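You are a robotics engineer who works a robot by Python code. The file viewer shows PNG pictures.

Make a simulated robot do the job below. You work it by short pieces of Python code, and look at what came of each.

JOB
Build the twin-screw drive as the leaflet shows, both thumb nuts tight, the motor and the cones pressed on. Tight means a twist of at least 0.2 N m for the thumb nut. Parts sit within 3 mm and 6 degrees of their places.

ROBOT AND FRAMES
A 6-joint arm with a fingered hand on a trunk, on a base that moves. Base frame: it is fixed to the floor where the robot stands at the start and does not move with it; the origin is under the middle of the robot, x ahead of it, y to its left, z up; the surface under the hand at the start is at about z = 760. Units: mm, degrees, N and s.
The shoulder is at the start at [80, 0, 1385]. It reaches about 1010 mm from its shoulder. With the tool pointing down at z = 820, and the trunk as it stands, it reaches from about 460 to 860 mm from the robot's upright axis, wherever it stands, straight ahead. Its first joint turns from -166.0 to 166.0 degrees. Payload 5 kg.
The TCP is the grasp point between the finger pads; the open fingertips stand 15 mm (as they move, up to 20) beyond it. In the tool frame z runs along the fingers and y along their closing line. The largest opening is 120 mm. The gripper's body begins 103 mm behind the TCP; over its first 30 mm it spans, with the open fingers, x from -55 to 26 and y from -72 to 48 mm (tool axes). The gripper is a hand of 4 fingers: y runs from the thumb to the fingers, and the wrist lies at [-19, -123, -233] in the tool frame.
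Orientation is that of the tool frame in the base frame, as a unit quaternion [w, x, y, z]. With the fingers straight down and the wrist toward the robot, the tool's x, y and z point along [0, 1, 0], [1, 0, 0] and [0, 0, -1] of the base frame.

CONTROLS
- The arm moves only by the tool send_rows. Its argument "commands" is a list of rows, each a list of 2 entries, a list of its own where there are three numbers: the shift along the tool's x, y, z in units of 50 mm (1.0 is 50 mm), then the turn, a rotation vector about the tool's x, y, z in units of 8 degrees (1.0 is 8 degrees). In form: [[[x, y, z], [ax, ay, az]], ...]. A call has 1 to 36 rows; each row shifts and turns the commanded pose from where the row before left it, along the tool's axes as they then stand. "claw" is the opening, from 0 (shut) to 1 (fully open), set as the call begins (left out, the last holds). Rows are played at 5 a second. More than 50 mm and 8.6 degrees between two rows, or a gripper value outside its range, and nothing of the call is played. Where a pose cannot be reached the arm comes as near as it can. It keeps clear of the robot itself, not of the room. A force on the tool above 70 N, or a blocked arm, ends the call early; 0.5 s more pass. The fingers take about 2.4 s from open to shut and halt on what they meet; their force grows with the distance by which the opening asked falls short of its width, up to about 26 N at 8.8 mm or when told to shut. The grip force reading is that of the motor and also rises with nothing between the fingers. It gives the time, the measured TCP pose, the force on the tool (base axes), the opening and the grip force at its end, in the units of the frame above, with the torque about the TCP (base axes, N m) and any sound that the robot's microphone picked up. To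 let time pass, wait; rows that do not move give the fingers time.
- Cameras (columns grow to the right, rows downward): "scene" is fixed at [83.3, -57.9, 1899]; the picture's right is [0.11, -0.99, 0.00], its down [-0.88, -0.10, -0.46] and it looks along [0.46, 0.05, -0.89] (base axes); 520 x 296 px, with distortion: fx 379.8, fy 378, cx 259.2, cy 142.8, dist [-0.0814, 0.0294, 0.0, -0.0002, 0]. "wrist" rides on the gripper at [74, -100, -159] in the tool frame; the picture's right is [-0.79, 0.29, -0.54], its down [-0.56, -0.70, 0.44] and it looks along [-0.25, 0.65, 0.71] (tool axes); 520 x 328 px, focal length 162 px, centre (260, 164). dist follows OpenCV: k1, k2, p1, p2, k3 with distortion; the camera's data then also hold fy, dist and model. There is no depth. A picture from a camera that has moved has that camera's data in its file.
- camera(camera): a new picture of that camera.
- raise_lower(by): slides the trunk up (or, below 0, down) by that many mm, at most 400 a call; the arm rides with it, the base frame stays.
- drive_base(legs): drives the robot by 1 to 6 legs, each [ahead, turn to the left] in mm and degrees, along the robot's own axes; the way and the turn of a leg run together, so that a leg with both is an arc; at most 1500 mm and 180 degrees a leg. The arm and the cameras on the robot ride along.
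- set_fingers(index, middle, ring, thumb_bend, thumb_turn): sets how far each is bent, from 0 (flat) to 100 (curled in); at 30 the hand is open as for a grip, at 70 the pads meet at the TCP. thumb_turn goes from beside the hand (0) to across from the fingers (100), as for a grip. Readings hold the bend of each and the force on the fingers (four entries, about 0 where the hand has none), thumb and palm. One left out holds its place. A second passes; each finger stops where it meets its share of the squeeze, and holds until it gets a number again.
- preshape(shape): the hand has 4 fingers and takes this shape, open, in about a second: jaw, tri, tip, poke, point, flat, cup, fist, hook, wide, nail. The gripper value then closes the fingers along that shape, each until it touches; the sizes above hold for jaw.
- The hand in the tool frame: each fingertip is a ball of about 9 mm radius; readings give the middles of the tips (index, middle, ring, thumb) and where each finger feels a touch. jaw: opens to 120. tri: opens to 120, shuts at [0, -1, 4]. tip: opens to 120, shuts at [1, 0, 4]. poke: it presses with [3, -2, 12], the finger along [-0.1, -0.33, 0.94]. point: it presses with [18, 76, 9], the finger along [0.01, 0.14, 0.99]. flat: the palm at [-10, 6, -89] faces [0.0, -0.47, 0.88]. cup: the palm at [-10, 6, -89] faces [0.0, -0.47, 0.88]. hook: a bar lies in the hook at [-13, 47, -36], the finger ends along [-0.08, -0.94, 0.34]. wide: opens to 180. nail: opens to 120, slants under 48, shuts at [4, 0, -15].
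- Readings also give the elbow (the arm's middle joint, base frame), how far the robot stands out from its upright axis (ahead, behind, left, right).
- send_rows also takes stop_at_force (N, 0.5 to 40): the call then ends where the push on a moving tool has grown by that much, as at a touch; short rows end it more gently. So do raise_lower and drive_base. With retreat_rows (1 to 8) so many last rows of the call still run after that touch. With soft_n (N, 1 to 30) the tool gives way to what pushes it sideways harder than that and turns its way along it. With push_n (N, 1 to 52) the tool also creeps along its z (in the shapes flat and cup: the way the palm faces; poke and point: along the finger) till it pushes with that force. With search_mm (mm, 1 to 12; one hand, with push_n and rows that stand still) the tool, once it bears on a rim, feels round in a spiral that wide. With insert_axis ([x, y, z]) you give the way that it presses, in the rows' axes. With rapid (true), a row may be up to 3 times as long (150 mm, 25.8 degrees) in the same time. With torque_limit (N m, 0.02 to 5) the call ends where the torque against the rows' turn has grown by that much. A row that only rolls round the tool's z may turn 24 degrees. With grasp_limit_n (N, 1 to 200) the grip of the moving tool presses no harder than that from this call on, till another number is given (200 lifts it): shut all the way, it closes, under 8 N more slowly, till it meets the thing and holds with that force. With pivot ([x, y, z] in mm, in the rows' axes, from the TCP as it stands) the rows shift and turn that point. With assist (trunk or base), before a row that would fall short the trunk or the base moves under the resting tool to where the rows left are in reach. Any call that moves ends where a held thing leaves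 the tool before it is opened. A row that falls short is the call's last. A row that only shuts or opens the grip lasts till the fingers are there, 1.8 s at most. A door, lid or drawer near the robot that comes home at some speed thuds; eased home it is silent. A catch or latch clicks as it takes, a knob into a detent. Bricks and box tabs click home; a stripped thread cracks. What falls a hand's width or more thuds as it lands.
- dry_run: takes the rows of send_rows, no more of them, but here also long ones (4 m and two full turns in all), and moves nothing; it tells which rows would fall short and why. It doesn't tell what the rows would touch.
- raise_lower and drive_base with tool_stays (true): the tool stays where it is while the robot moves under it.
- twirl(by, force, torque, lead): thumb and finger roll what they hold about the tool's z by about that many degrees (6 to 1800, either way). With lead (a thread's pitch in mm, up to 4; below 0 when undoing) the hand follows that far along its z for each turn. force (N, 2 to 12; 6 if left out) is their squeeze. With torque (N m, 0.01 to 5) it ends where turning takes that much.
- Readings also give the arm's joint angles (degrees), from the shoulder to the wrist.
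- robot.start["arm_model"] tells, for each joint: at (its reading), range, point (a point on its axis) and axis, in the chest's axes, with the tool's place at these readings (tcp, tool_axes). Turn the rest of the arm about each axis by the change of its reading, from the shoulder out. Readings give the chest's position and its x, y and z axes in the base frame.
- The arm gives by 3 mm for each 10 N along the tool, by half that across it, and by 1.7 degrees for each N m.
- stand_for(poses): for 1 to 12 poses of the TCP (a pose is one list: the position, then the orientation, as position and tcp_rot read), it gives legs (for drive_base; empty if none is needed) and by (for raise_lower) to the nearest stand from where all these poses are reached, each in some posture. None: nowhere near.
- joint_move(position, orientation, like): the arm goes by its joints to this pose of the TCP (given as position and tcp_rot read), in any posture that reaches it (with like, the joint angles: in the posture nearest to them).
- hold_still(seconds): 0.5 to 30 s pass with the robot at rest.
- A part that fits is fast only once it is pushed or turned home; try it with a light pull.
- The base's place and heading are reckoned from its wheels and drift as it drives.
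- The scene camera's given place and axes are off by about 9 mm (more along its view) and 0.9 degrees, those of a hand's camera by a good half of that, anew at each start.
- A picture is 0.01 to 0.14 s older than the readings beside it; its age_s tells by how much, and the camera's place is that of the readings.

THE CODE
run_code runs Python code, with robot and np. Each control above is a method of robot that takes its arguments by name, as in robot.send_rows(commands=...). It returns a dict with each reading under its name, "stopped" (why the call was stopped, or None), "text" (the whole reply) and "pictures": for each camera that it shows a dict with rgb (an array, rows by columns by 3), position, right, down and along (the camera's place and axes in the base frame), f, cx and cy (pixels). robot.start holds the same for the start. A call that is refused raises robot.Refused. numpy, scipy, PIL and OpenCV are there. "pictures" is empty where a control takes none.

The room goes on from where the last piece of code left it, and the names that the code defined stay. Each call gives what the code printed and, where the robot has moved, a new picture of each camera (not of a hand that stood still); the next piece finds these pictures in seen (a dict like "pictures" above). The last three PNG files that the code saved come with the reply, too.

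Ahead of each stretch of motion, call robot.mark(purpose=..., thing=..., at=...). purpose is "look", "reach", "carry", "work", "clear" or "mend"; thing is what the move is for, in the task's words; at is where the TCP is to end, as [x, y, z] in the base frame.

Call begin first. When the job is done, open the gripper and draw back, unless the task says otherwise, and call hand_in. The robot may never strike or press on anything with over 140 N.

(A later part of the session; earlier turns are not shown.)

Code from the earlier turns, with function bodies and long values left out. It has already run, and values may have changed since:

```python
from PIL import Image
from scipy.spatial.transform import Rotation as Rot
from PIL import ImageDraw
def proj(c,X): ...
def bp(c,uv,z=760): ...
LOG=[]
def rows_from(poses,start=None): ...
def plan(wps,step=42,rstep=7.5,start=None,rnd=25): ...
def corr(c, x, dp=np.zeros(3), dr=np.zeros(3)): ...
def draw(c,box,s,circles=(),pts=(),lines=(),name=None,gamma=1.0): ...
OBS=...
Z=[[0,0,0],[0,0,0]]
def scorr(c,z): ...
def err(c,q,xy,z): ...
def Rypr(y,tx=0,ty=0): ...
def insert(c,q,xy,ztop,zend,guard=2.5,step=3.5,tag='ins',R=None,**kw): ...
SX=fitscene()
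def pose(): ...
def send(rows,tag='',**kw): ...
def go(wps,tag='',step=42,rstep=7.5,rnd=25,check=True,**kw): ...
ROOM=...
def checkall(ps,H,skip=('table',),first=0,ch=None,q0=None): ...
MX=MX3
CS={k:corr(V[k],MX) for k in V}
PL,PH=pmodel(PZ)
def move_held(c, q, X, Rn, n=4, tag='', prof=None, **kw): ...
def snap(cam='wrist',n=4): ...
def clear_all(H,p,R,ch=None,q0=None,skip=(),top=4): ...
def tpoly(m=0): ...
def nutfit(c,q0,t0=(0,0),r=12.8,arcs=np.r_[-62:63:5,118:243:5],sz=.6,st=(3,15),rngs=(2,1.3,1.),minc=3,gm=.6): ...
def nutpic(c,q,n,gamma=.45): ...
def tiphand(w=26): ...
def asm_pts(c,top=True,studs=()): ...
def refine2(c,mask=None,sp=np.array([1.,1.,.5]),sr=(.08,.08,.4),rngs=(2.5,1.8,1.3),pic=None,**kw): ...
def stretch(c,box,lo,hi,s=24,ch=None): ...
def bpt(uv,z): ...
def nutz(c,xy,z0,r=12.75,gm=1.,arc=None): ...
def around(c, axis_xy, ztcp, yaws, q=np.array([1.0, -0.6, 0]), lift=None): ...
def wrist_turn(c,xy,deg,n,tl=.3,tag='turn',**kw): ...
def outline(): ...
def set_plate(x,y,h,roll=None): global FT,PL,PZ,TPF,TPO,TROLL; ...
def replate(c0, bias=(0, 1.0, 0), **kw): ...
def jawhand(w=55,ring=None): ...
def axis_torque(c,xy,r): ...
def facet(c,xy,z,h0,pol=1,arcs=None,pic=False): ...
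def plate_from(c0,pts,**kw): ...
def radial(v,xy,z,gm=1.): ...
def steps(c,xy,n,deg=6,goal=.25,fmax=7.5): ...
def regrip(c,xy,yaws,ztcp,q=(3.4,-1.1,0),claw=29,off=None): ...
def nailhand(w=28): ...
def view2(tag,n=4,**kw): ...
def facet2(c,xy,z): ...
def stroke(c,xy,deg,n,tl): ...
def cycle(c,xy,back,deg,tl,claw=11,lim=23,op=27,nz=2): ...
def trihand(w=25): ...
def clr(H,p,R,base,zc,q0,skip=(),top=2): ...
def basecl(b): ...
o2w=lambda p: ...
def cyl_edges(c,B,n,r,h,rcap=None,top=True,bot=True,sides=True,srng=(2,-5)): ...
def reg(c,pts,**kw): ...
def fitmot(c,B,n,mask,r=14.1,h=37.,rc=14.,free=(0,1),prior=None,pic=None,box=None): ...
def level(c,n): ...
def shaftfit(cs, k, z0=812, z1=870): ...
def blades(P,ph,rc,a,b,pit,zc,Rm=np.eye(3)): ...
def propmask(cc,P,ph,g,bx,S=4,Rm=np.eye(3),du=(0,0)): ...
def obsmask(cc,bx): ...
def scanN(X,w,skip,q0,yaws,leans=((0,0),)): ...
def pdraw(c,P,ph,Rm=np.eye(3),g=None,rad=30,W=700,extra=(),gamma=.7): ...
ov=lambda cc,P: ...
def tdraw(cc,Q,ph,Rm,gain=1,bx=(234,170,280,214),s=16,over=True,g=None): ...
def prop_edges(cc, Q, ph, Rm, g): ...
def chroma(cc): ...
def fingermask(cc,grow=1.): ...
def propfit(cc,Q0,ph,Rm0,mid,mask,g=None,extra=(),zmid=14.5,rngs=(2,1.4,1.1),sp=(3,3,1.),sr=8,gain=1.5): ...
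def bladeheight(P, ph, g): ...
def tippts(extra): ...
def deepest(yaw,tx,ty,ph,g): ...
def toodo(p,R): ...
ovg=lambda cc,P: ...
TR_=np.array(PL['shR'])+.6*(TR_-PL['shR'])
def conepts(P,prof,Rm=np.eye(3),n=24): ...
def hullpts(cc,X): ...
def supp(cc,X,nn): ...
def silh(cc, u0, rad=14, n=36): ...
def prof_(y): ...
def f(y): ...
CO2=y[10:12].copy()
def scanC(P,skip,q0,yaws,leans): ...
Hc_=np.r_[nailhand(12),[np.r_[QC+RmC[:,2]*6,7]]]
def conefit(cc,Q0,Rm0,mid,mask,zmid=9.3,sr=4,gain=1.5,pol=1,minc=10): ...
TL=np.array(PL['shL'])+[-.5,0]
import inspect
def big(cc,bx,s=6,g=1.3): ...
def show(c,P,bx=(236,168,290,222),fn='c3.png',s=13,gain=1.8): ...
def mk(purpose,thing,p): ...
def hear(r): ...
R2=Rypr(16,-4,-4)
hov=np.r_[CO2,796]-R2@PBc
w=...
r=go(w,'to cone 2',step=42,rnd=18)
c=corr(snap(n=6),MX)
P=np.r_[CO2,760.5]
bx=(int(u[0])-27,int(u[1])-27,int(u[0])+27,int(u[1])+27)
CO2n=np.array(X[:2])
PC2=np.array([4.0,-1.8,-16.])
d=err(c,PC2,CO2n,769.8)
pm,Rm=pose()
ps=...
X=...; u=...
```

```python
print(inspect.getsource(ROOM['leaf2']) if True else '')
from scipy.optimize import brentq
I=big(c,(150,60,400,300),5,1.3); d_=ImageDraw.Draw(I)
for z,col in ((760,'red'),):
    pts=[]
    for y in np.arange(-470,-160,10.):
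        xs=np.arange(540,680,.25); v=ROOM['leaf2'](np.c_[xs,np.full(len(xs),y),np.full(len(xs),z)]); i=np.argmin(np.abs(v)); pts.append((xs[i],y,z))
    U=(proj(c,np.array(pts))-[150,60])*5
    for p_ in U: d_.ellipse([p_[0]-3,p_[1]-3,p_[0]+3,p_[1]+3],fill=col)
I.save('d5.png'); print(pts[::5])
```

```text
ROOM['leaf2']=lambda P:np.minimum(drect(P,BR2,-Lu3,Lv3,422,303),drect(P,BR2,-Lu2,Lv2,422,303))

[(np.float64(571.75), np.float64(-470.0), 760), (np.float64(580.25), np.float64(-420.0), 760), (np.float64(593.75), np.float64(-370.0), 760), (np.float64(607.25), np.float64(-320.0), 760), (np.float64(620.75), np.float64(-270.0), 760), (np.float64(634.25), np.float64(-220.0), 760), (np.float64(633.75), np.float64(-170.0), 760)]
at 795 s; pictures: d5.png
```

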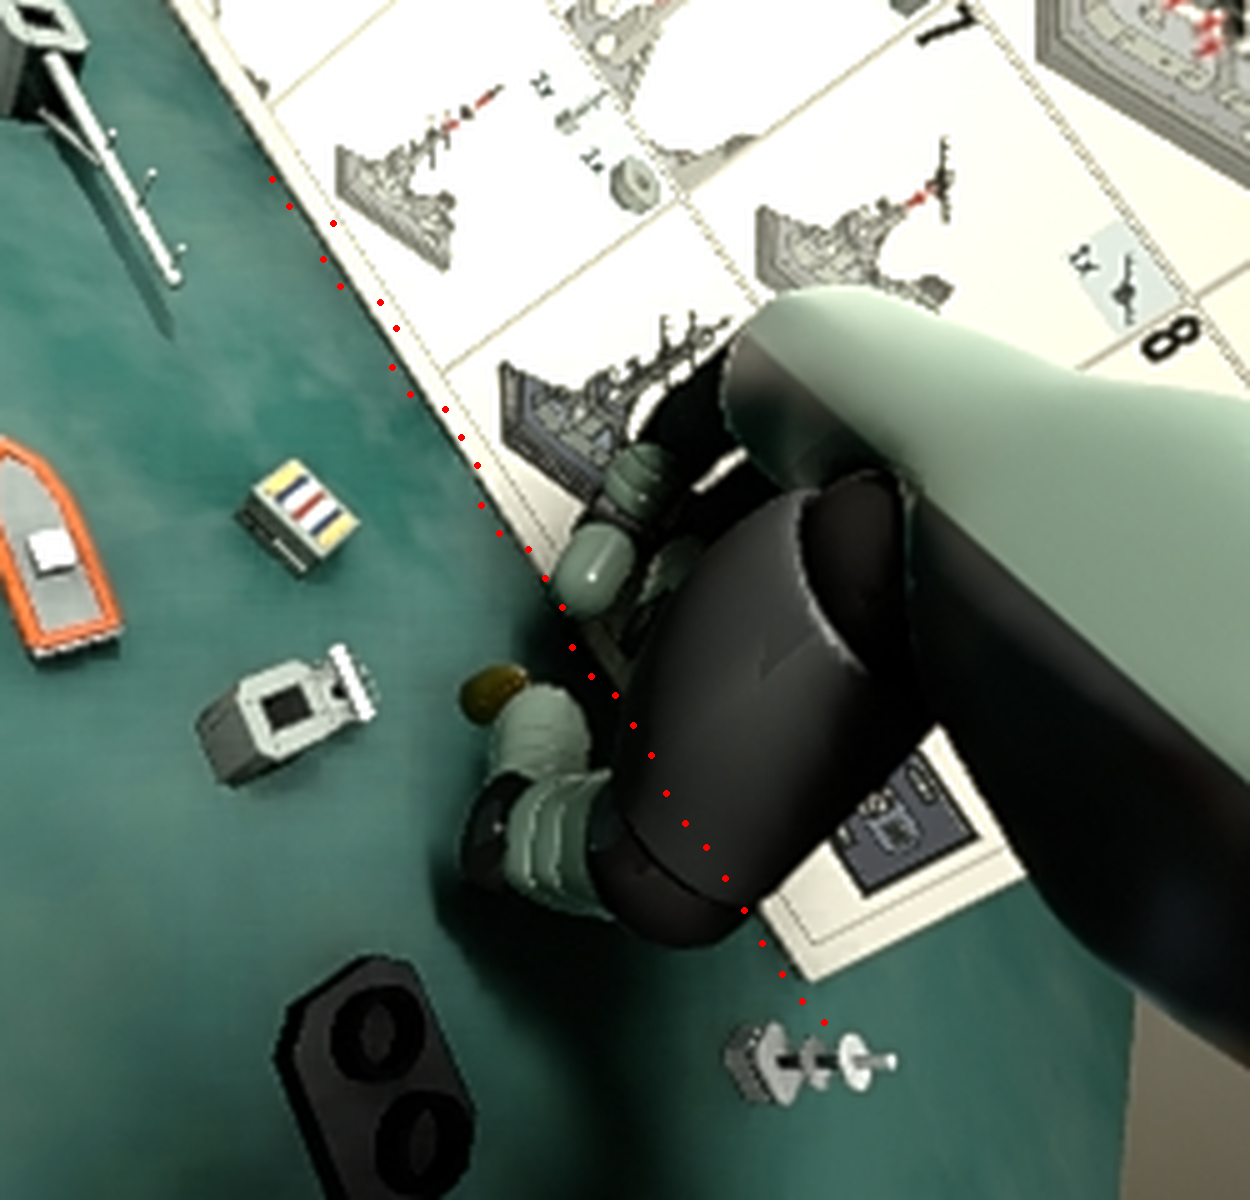

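```python
mk('reach','second cone',ps[-3][0])
r=send(rows_from(ps),'down cone 2',claw=21.5/120,stop_at_force=2.5); hear(r); print(r.get('touch'))
c=corr(snap(n=6),MX); CS['Y67']=c
show(c,np.r_[CO2n,760.5],fn='d6.png',gain=2.4); print(c['tcp'], c['Rt'].T@(np.r_[CO2n,769.8]-c['tcp']))
```

```text
t 797.5 p [ 560.37 -333.49  754.6 ] ypr [16.4 -3.7 -3.9] F [0.5, -0.3, 0.7] M [0.01, 0.0, 0.02] w 21.7 gf 0.0 stop stopped in row 8: the force on the tool changed by as much as was asked; the commanded pose now lies on the row's line, as far along as the tool got
[3.4, 20.0, -14.9] [3.1, -20.8, -16.8] [0.0, 0.0, 0.0, 0.0, 0.7, 0.0] []
[None, None, None, [2.5, -20.7, -7.4]]
[ 560.56422831 -332.81412404  754.45821777] [  4.61170058   0.09881467 -15.70671691]
at 797 s; pictures: scene, wrist, d6.png
```

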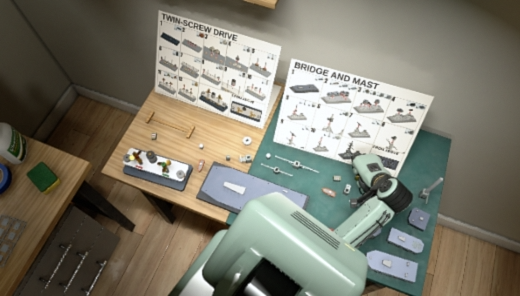

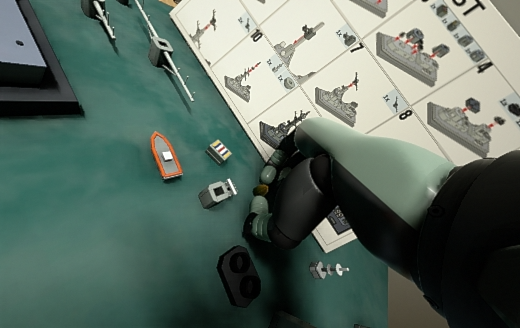

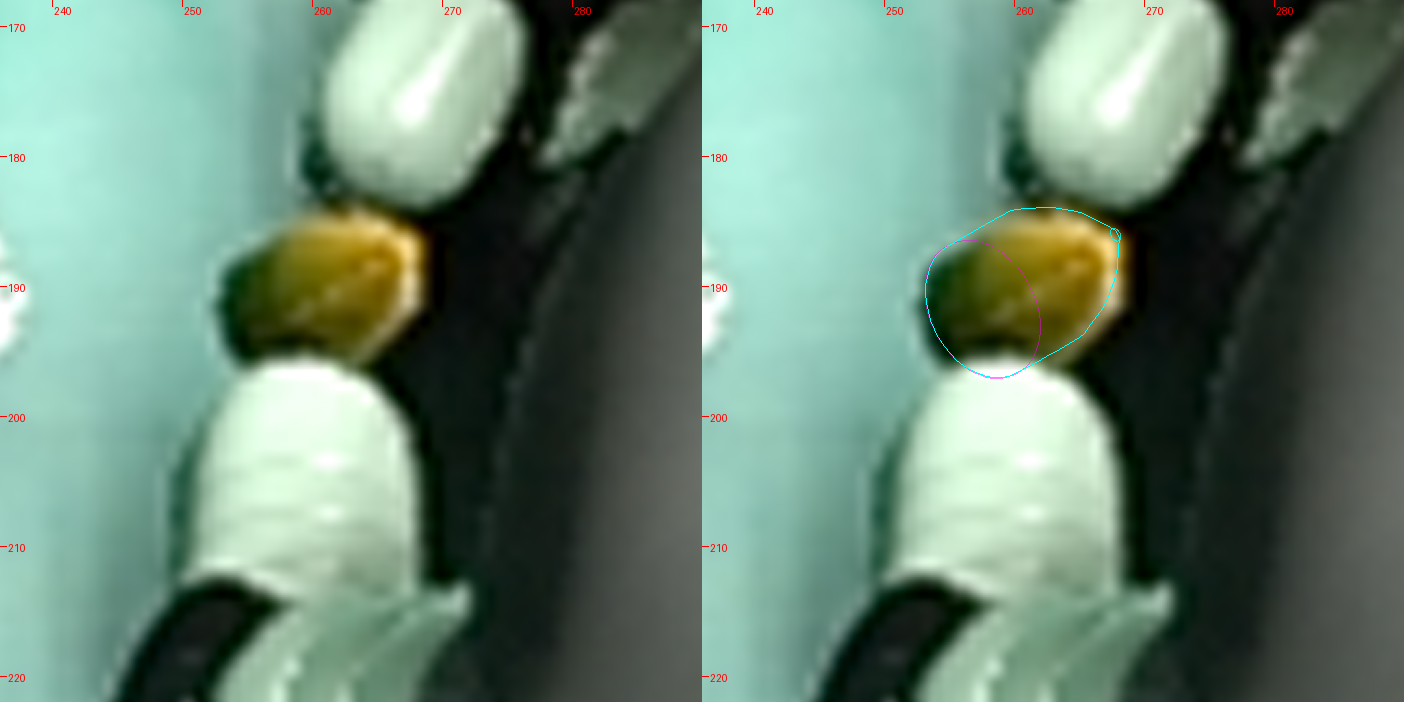

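```python
r=send([Z]*5,'grip cone 2',claw=1/120,grasp_limit_n=8,push_n=2.5); hear(r)
assert 5<r['grip_width']<12
pm,Rm=pose()
mk('carry','second cone',pm+[0,0,33])
r=send(rows_from([(pm+[-z*.12,0,z],Rm) for z in (4,11,19,27,33)]),'lift cone 2'); hear(r)
c=corr(snap(n=6),MX); CS['Y68']=c
Q,Rq,I=conefit(c,np.array([3.5,-2.6,-5.2]),c['Rt'].T,(np.array(r['fingertips'][0])+r['fingertips'][3])/2,fingermask(c,0),pol=1,gain=2.2)
I.save('d7.png'); print(c['Rt']@Rq[:,2])
```

```text
t 799.9 p [ 560.78 -333.3   754.2 ] ypr [16.6 -3.7 -4. ] F [0.1, -0.1, 3.4] M [-0.01, 0.01, 0.0] w 8.9 gf 7.9 stop None
[6.2, 12.6, -15.6] [3.2, -15.9, -17.8] [7.7, 0.0, 0.0, 0.0, 6.9, 0.0] ['mean force: [-0.2, 0.1, 2.84]']
t 801.2 p [ 555.06 -333.77  786.6 ] ypr [16.6 -3.7 -4. ] F [0.9, 0.8, 0.5] M [0.02, 0.03, 0.0] w 8.7 gf 8.1 stop None
[6.2, 12.6, -15.6] [3.2, -15.9, -17.8] [5.6, 0.0, 0.1, 0.1, 5.5, 0.1] []
Q [ 6.24 -2.38 -5.68] sd [0.55 0.75 0.65] N [-0.051  0.063 -0.997] x [ 2.9  0.2 -0.5 -0.  -1.1 -0.3] 17
[-0.00535433  0.01806064  0.99978406]
at 801 s; pictures: scene, wrist, d7.png
```

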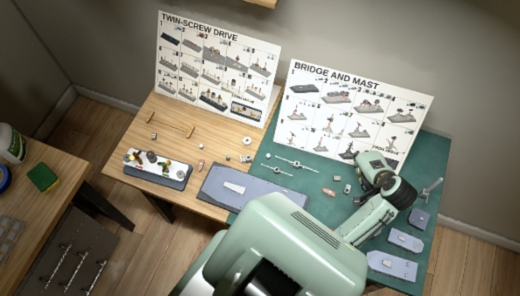

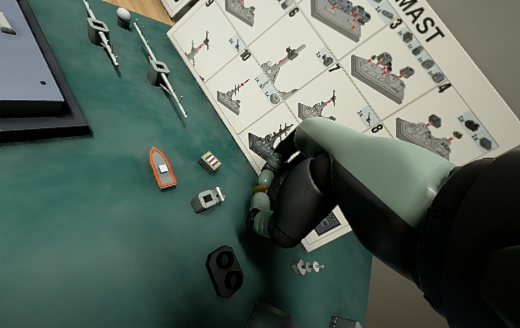

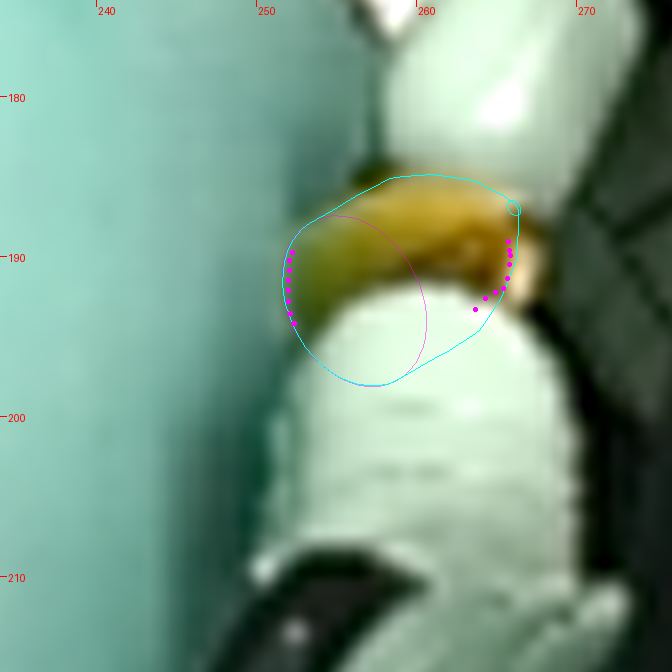

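```python
OBS.pop('cone2',None)
QC2=np.array([5.4,-2.3,-6.0]); R3=Rypr(25,-3.8,-4); pm,Rm=pose()
tg=np.r_[TR_,881.5]-R3@QC2; print(tg)
w=[(pm+[-8,14,30],Rm),((556,-200,848),Rypr(17,-3.8,-4)),((578,20,868),Rypr(20,-3.8,-4)),((560,150,886),R3),(tg+[6,-16,12],R3),(tg,R3)]
ps=plan(w,step=36,rnd=16); print(checkall(ps,Hc_,skip=('table',)))
mk('carry','second cone',tg)
r=go(w,'carry cone 2',step=36,rnd=16); hear(r)
c=view2('Y69',n=8)
mid=(np.array(r['fingertips'][0])+r['fingertips'][3])/2
Q,Rq,I=conefit(c,QC2,c['Rt'].T,mid,fingermask(c,0),pol=1,gain=1.5)
I.save('d8.png'); print(c['Rt']@Rq[:,2],c['tcp'],c['tcp']+c['Rt']@Q)
```

```text
[501.70543421 269.44565621 876.05651837]
ik 0.0 j6 105 n 20 coll2:34 coll2:46 coll:55 yard:66 yardp:64 yardp2:66 yardm:75 yard2:79 yard2:82 deck:84 brack:80 brack:83 ridge:89 ridge:89 deck:90 propR:87 propR:58 sh2:37 sh2:16 sh2:6
(6.1, np.float64(1.3395667826518587e-11))
t 805.5 p [502.34 272.58 875.6 ] ypr [25.3 -3.5 -4.1] F [-0.2, -0.2, -0.1] M [-0.02, -0.01, 0.01] w 6.8 gf 8.1 stop None
[5.4, 11.2, -15.1] [2.4, -15.9, -15.5] [6.3, 0.1, 0.1, 0.0, 6.3, 0.0] []
refine2 [-0.32  0.29  0.15  0.01  0.02  0.04] 157 med px 0.15 sd [0.21 0.23 0.35]
Q [ 5.66 -2.15 -4.85] sd [0.42 0.56 0.59] N [-0.062 -0.012 -0.998] x [ 0.4 -0.5  1.1 -4.  -0.6 -0. ] 29
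[-0.06744051 -0.02079214  0.99746321] [502.17007279 273.18606406 875.8165834 ] [497.43355491 277.57494479 880.11277473]
at 806 s; pictures: scene, wrist, d8.png
```

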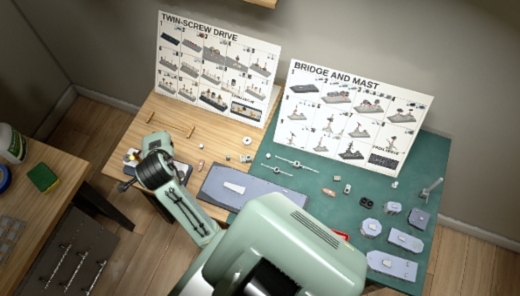

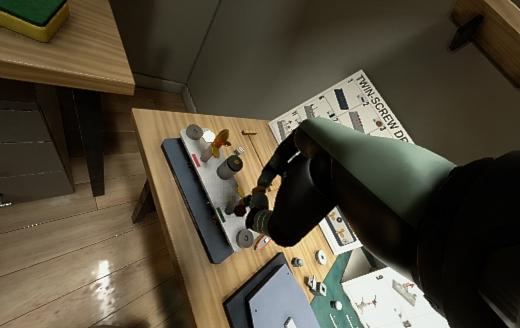

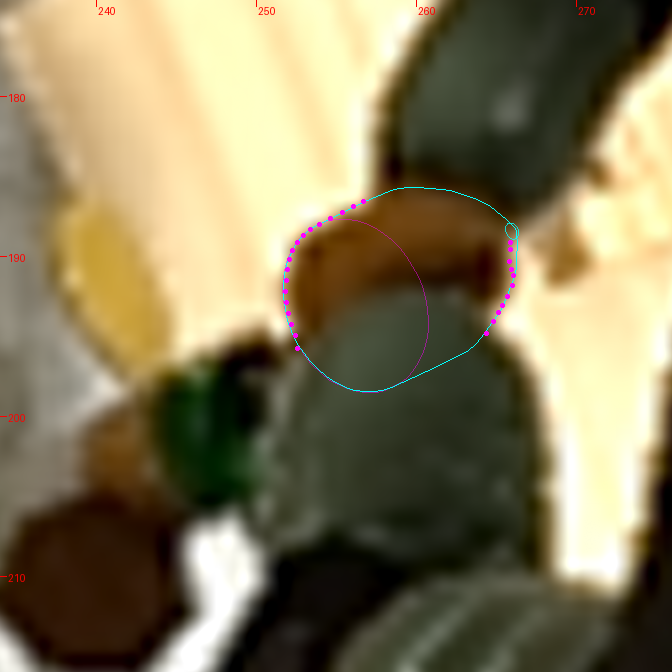

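```python
bx=np.array((234,184,268,218)); s=22
I=draw(dict(c,rgb=np.clip(np.asarray(c['rgb'],float)*2.6,0,255)),bx,s,gamma=.7,circles=[(np.r_[TR_,874.4],3,np.array([0,0,1.])),(np.r_[TR_,865],7,np.array([0,0,1.]))])
I0=draw(dict(c,rgb=np.clip(np.asarray(c['rgb'],float)*2.6,0,255)),bx,s,gamma=.7,circles=[])
S=Image.new('RGB',(I.width*2,I.height)); S.paste(I0,(0,0)); S.paste(I,(I.width,0)); S.save('d9.png')
# left cone seen from here
u=proj(c,np.r_[TL,872][None])[0]; bx2=(int(u[0])-27,int(u[1])-27,int(u[0])+27,int(u[1])+27)
show(c,np.r_[TL,865.3],bx=bx2,fn='d10.png',gain=1.4)
```

```text
at 806 s; pictures: d9.png, d10.png
```

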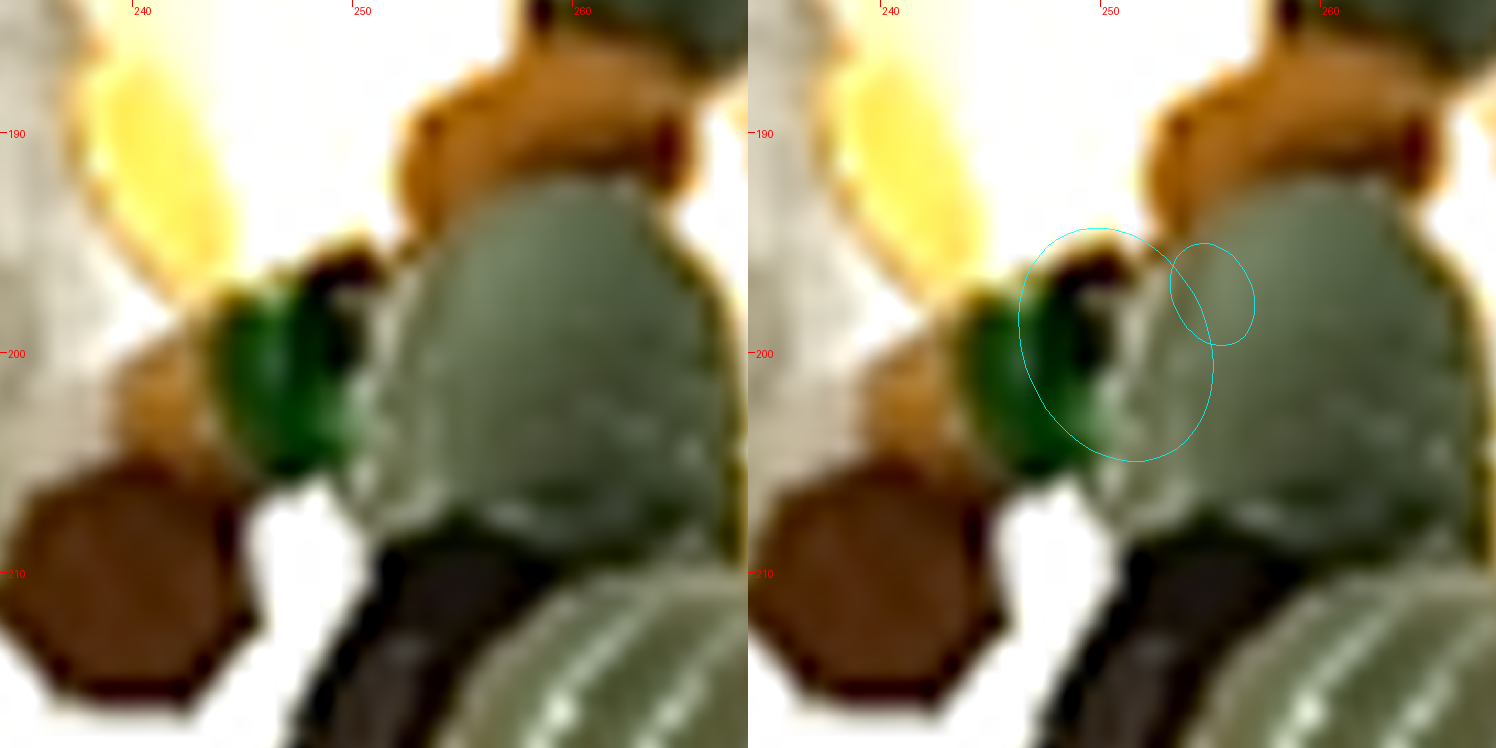

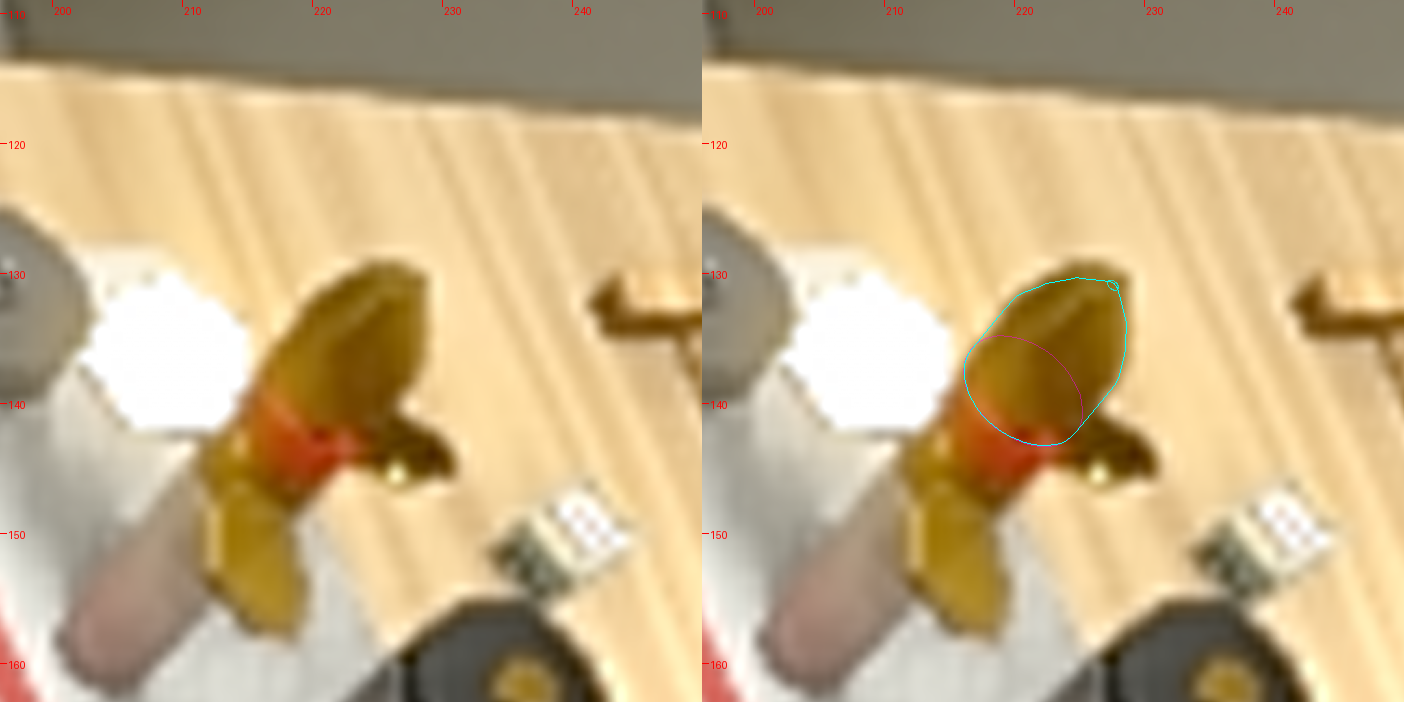

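```python
QC2=np.array([5.5,-2.2,-5.0]); NC2=np.array([-0.062,-0.002,-0.998])
Rn=level(c,NC2)
mk('carry','second cone',pose()[0]+err(c,QC2,TR_,877.8))
r=move_held(c,QC2,np.r_[TR_,877.8],Rn,n=2,tag='align cone R',stop_at_force=2.5); hear(r)
c=view2('Y70',n=8)
mid=(np.array(r['fingertips'][0])+r['fingertips'][3])/2
Q,Rq,I=conefit(c,QC2,Rot.from_rotvec(np.radians([-3.5,0,0])).as_matrix()@CS['Y69']['Rt'].T,mid,fingermask(c,0),pol=1,gain=1.5)
I.save('e1.png'); print(c['Rt']@Rq[:,2],c['tcp'],c['tcp']+c['Rt']@Q,err(c,QC2,TR_,874.4))
```

```text
tilt 3.5 [-0.97  3.36  0.  ]
t 806.3 p [502.19 265.78 872.8 ] ypr [25.2 -0.3 -3.5] F [0.7, 0.3, 0.5] M [-0.02, 0.02, -0.01] w 6.8 gf 7.8 stop None
[5.4, 11.2, -15.1] [2.4, -15.9, -15.5] [6.2, 0.0, 0.0, 0.0, 6.3, 0.0] []
refine2 [-0.32  1.21  0.57  0.02  0.02  0.08] 152 med px 0.16 sd [0.22 0.24 0.37]
Q [ 5.75 -1.86 -4.97] sd [0.41 0.55 0.61] N [-0.082 -0.039 -0.996] x [ 0.2 -0.   0.  -2.1  0.6 -0.1] 24
[-0.03055459 -0.0379066   0.99874384] [501.80562165 267.9889649  873.49950698] [497.52731191 272.64928675 878.10188865] [-0.51090651  1.27462812 -3.74563129]
at 806 s; pictures: scene, wrist, e1.png
```

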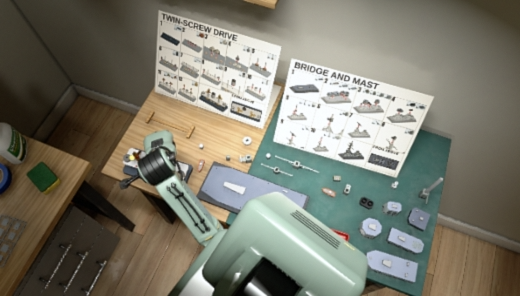

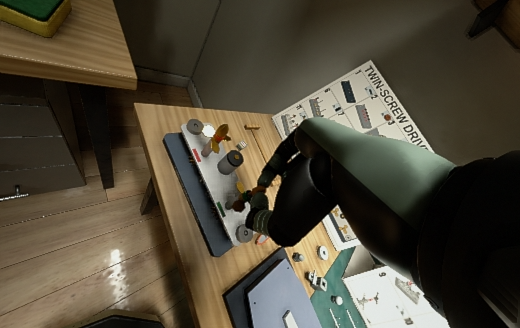

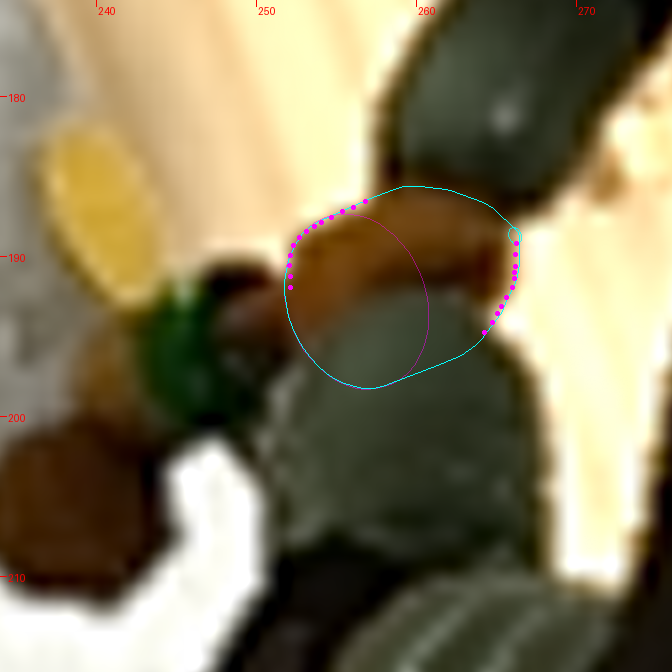

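```python
QC2=np.array([5.6,-2.05,-4.95])
mk('work','second cone',pose()[0]+err(c,QC2,TR_,866))
r=insert(c,QC2,TR_,874.4,863,guard=2.5,step=2.6,tag='cone R'); hear(r)
c=view2('Y71',n=8)
mid=(np.array(r['fingertips'][0])+r['fingertips'][3])/2
print(c['tcp'],c['tcp']+c['Rt']@QC2)
show(c,np.r_[TR_,866.2],fn='e2.png',gain=2)
```

```text
offset [-0.61  1.12 -3.69]
t 808.4 p [501.92 267.29 862.2 ] ypr [25.2 -0.4 -3.4] F [-0.3, 0.0, 2.7] M [-0.03, 0.02, 0.0] w 6.8 gf 7.9 stop stopped in row 8: the force on the tool changed by as much as was asked; the commanded pose now lies on the row's line, as far along as the tool got
[[5.5, 5.4, -14.6], None, None, [5.2, -8.1, -14.9]] [7.3, 0.0, 0.0, 0.1, 7.5, 0.0]
[4.9, 12.5, -14.3] [2.7, -14.7, -16.7] [7.3, 0.0, 0.0, 0.1, 7.5, 0.0] ['heard: snap']
refine2 [-0.79  0.38  0.52  0.01  0.02  0.06] 150 med px 0.13 sd [0.2  0.22 0.35]
[500.83765398 268.07476255 862.15705132] [496.45291179 272.51389645 866.75298625]
at 808 s; pictures: scene, wrist, e2.png
```

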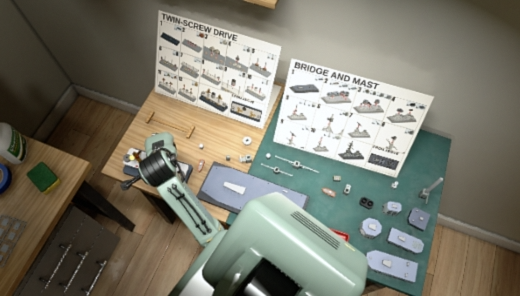

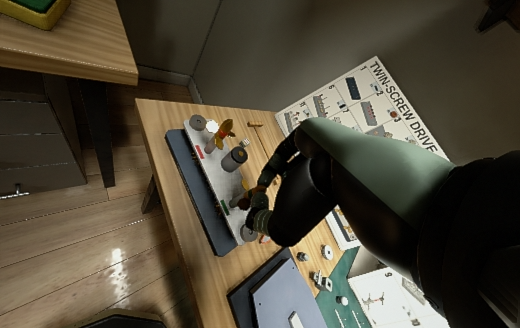

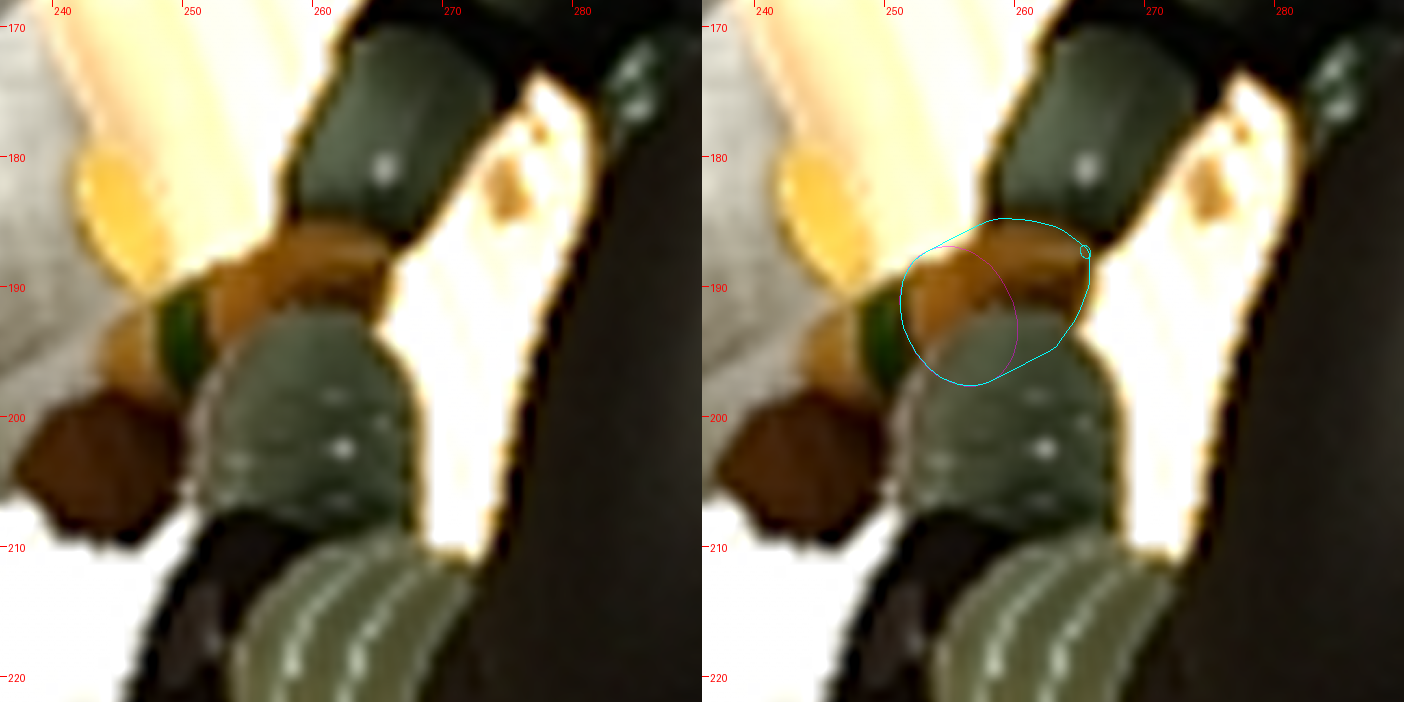

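```python
pm,Rm=pose()
mk('work','second cone',pm-[0,0,2])
r=send(rows_from([(pm-[0,0,z],Rm) for z in (1.3,2.6)])+[Z]*2,'press cone R',stop_at_force=6); hear(r)
f=r['mean force'][2] if 'mean force' in r else r['ft_force'][2]
up=min(7.5,(f+1.5)/1.1); print(f,up)
pm,Rm=pose()
r=send(rows_from([(pm+[0,0,z],Rm) for z in (up*.45,up*.8,up)])+[Z]*3,'pull cone R',stop_at_force=f+3); hear(r)
```

```text
t 809.4 p [501.83 267.59 860.9 ] ypr [25.  -0.3 -3.5] F [0.5, 0.0, 3.7] M [0.03, 0.03, -0.04] w 8.2 gf 7.8 stop None
[4.3, 10.7, -14.8] [3.0, -16.6, -17.3] [7.3, 0.0, 0.1, 0.0, 7.9, 0.0] ['mean force: [-0.07, 0.06, 3.74]']
3.74 4.763636363636364
t 810.8 p [502.64 268.27 864.1 ] ypr [25.2 -0.3 -3.5] F [0.9, -0.4, -0.9] M [-0.03, -0.01, 0.02] w 6.8 gf 8.0 stop None
[4.3, 10.7, -14.8] [4.2, -15.4, -15.9] [6.0, 0.0, 0.1, 0.0, 6.0, 0.0] ['mean force: [0.09, -0.17, -1.26]']
at 811 s; pictures: scene, wrist
```

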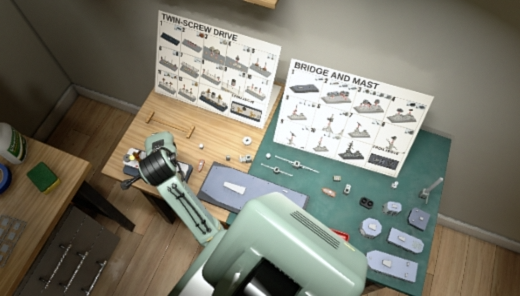

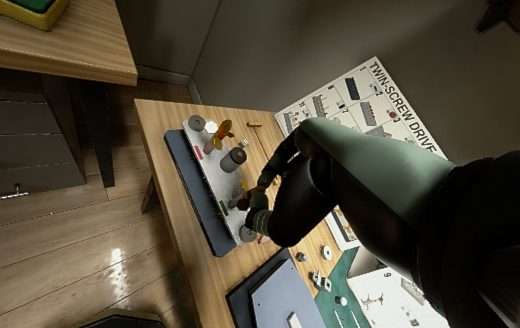

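```python
OBS['coneR']=(PL['shR'][0],PL['shR'][1],7,887); OBS['coneL']=(PL['shL'][0],PL['shL'][1],7,887)
pm,Rm=pose()
fin=np.array([575,140,915.]); Rf=Rypr(14,0,0)
w=[(pm+[0,0,46],Rm),(fin,Rf)]
ps=plan(w,step=36,rnd=16); print(checkall(ps,nailhand(26),skip=('table',))); print(robot.dry_run(commands=rows_from(ps))['text'])
mk('clear','second cone',fin)
r=send([Z]*3,'open',claw=26/120); hear(r)
assert r['grip_width']>22
pm,Rm=pose(); w=[(pm+[0,0,46],Rm),(fin,Rf)]
r=go(w,'draw back',step=36,rnd=16); hear(r)
c=view2('Y72',n=8)
Image.fromarray(np.clip(np.asarray(c['rgb'],float)*1.2,0,255).astype(np.uint8)).resize((1560,984),Image.LANCZOS).save('f1.png')
sc=scorr(snap('scene',n=6),SX)
Image.fromarray(np.clip(np.asarray(sc['rgb'],float),0,255).astype(np.uint8)).resize((1560,888),Image.LANCZOS).save('f2.png')
```

```text
ik 0.0 j6 114 n 7 coneR:7 coneR:31 coneR:46 coneR:72 deck:76 deck:69 deck:66
(7.8, np.float64(3.784877308435369e-11))
every row is in reach
fingertips at the last pose, as now bent (base frame): [[580.0, 160.0, 929.0], [571.0, 140.0, 984.0], [575.0, 119.0, 991.0], [554.0, 151.0, 931.0]]
t 812.5 p [502.64 268.27 864.5 ] ypr [25.2 -0.3 -3.5] F [-0.3, 0.4, 0.2] M [0.0, 0.02, -0.03] w 26.2 gf 0.2 stop None
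[4.1, 22.6, -15.6] [2.2, -22.8, -16.1] [0.1, 0.0, 0.0, 0.0, 0.0, 0.1] ['mean force: [-0.14, 0.37, -0.28]']
t 814.3 p [574.94 138.71 914.8 ] ypr [14.2  0.1  0.3] F [0.0, 0.1, 0.2] M [0.02, -0.01, -0.03] w 26.2 gf 0.0 stop None
[4.1, 22.6, -15.6] [2.2, -22.8, -16.1] [0.1, 0.0, 0.0, 0.0, 0.0, 0.0] []
refine2 [-0.56 -0.38  0.74  0.09  0.13  0.03] 264 med px 0.11 sd [0.22 0.21 0.34]
at 814 s; pictures: scene, wrist, f1.png, f2.png
```

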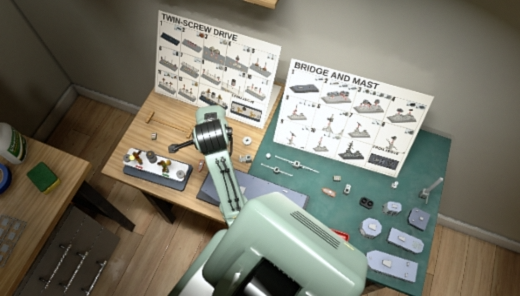

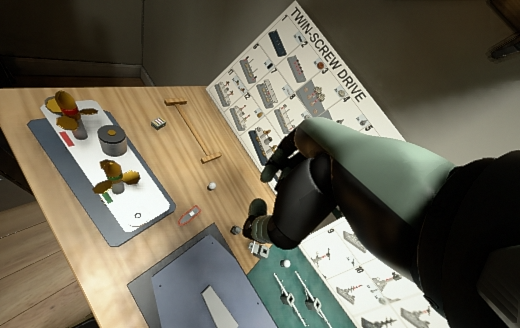

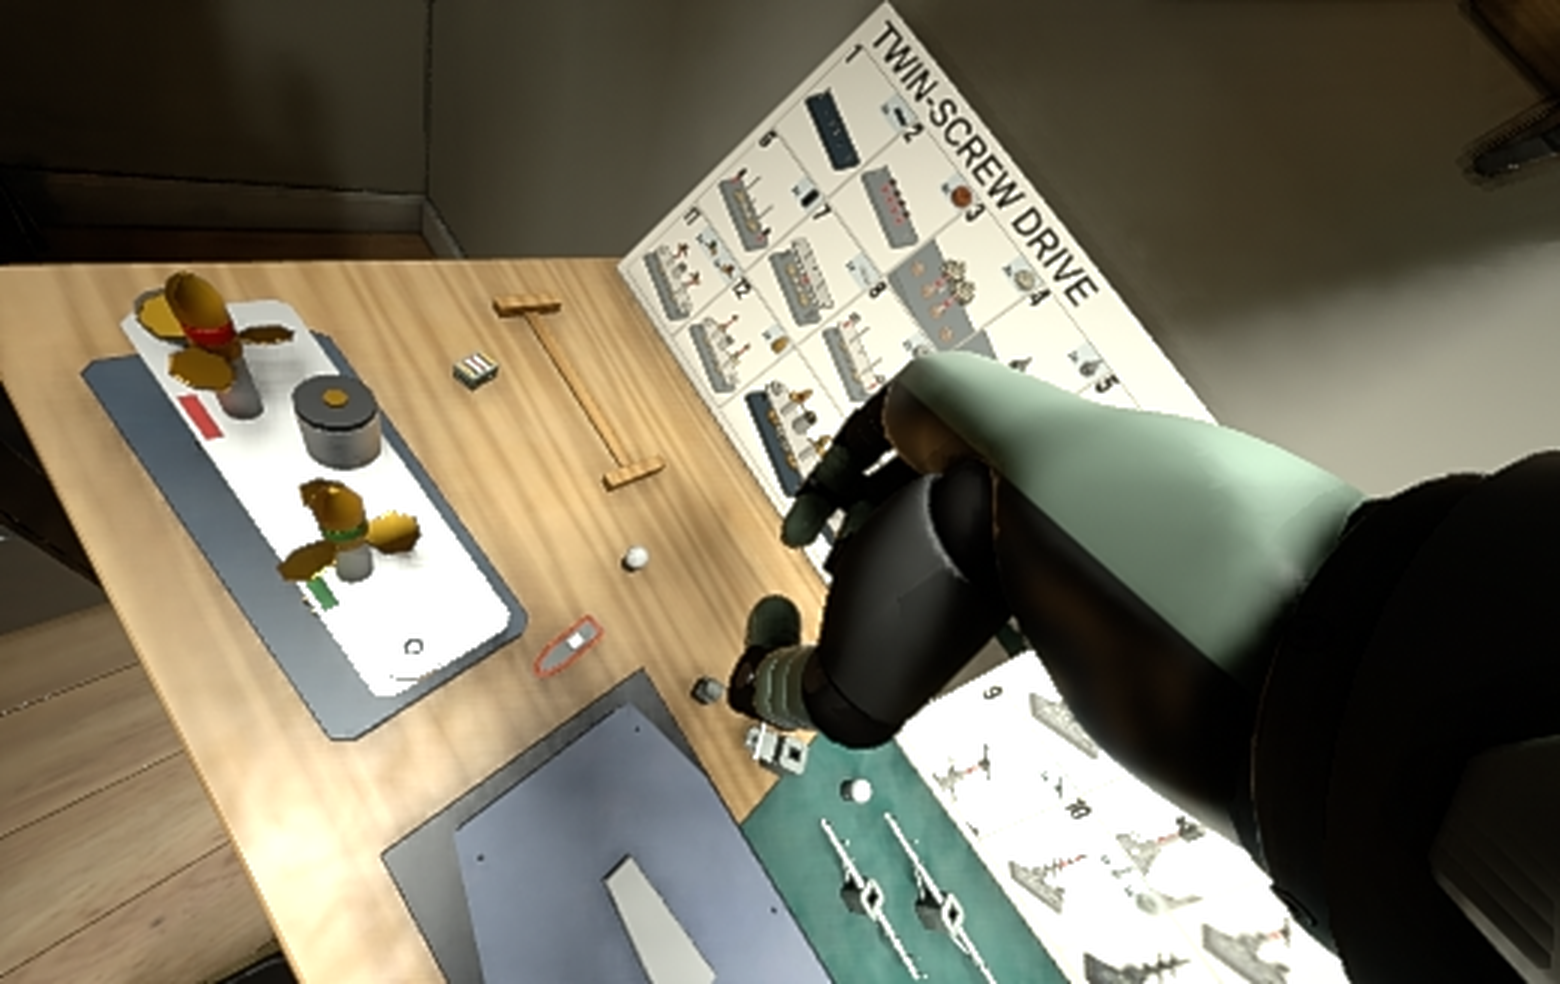

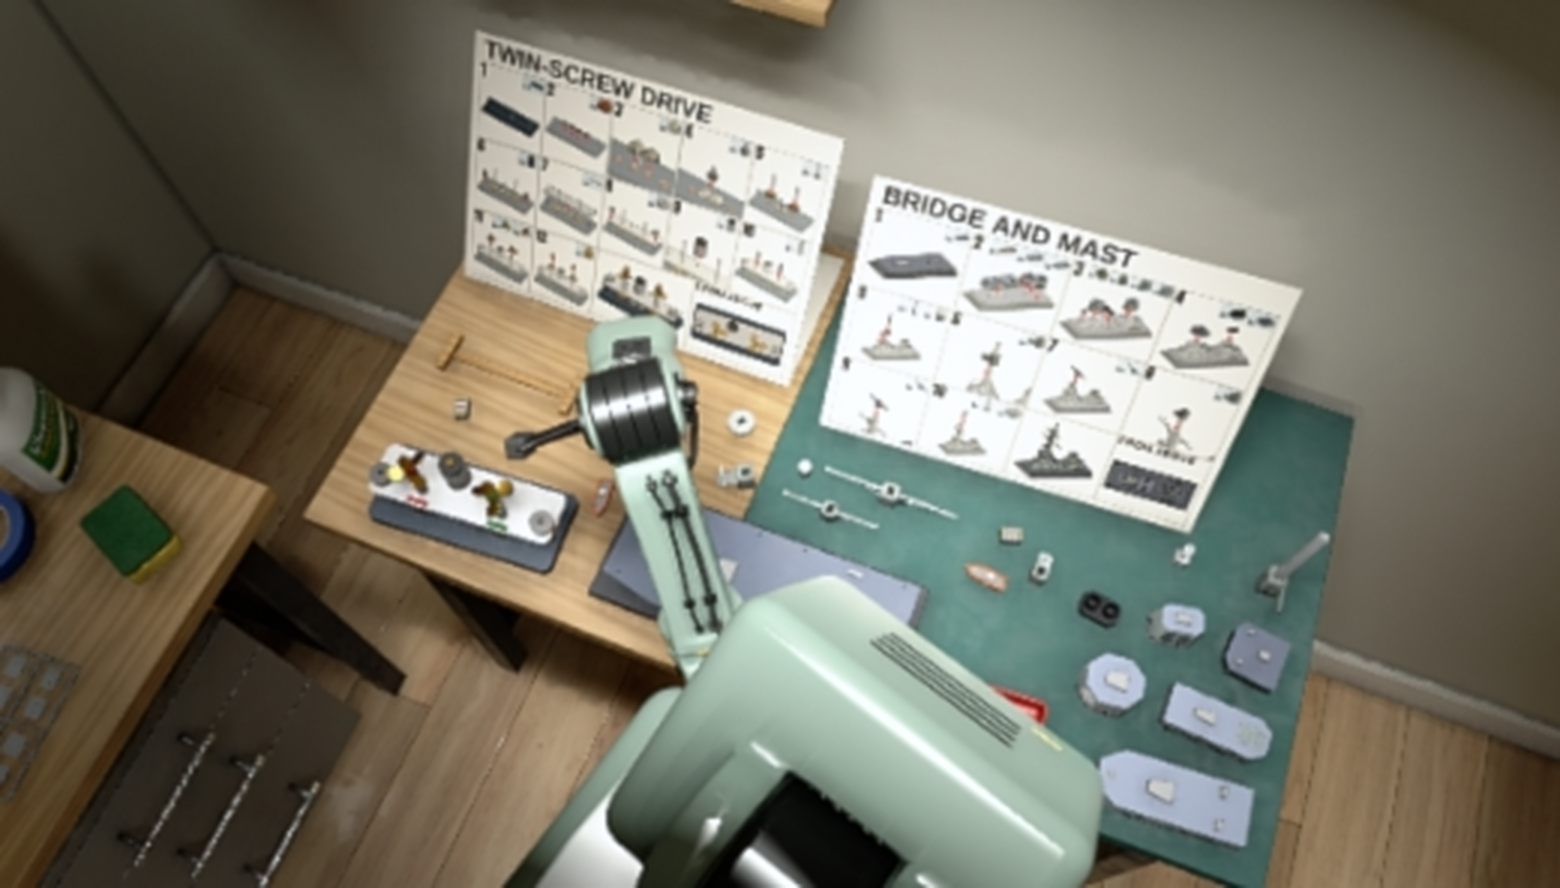

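```python
bx=np.array((20,80,190,255)); s=7
ez_=np.array([0,0,1.])
I=draw(dict(c,rgb=np.clip(np.asarray(c['rgb'],float)*1.0,0,255)),bx,s,gamma=.85,circles=[(np.r_[PL['pin'],845.5],14,ez_),(np.r_[TL,866.2],6.9,ez_),(np.r_[TR_,866.2],6.9,ez_),(np.r_[TL,886.5],.6,ez_),(np.r_[TR_,886.5],.6,ez_)])
I.save('g1.png')
print([ (t,r['time'],[l for l in r['text'].split('\n') if 'heard' in l]) for t,r in LOG if 'heard' in r['text']])
import glob,os
print(sorted(glob.glob('*.png'),key=os.path.getmtime)[:60])
s0=robot.start['pictures']['scene']['rgb']
S=Image.new('RGB',(1300,1480)); S.paste(Image.fromarray(np.asarray(s0,np.uint8)).resize((1300,740),Image.LANCZOS),(0,0)); S.paste(Image.fromarray(np.clip(np.asarray(sc['rgb'],float),0,255).astype(np.uint8)).resize((1300,740),Image.LANCZOS),(0,740)); S.save('g2.png')
```

```text
[('motor on', 658.8, ['heard: snap']), ('cone L', 774.5, ['heard: snap']), ('pull cone L', 779.6, ['heard: pop']), ('press cone L3', 787.5, ['heard: snap']), ('cone R', 808.4, ['heard: snap'])]
['a1.png', 'b1.png', 'c.png', 'a.png', 'b.png', 'c1.png', 'c2.png', 'c3.png', 'c4.png', 'c5.png', 'c6.png', 'c7.png', 'd1.png', 'd2.png', 'd3.png', 'd4.png', 'd5.png', 'd6.png', 'd7.png', 'd8.png', 'd9.png', 'd10.png', 'e1.png', 'e2.png', 'f1.png', 'f2.png', 'g1.png']
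at 814 s; pictures: g1.png, g2.png
```

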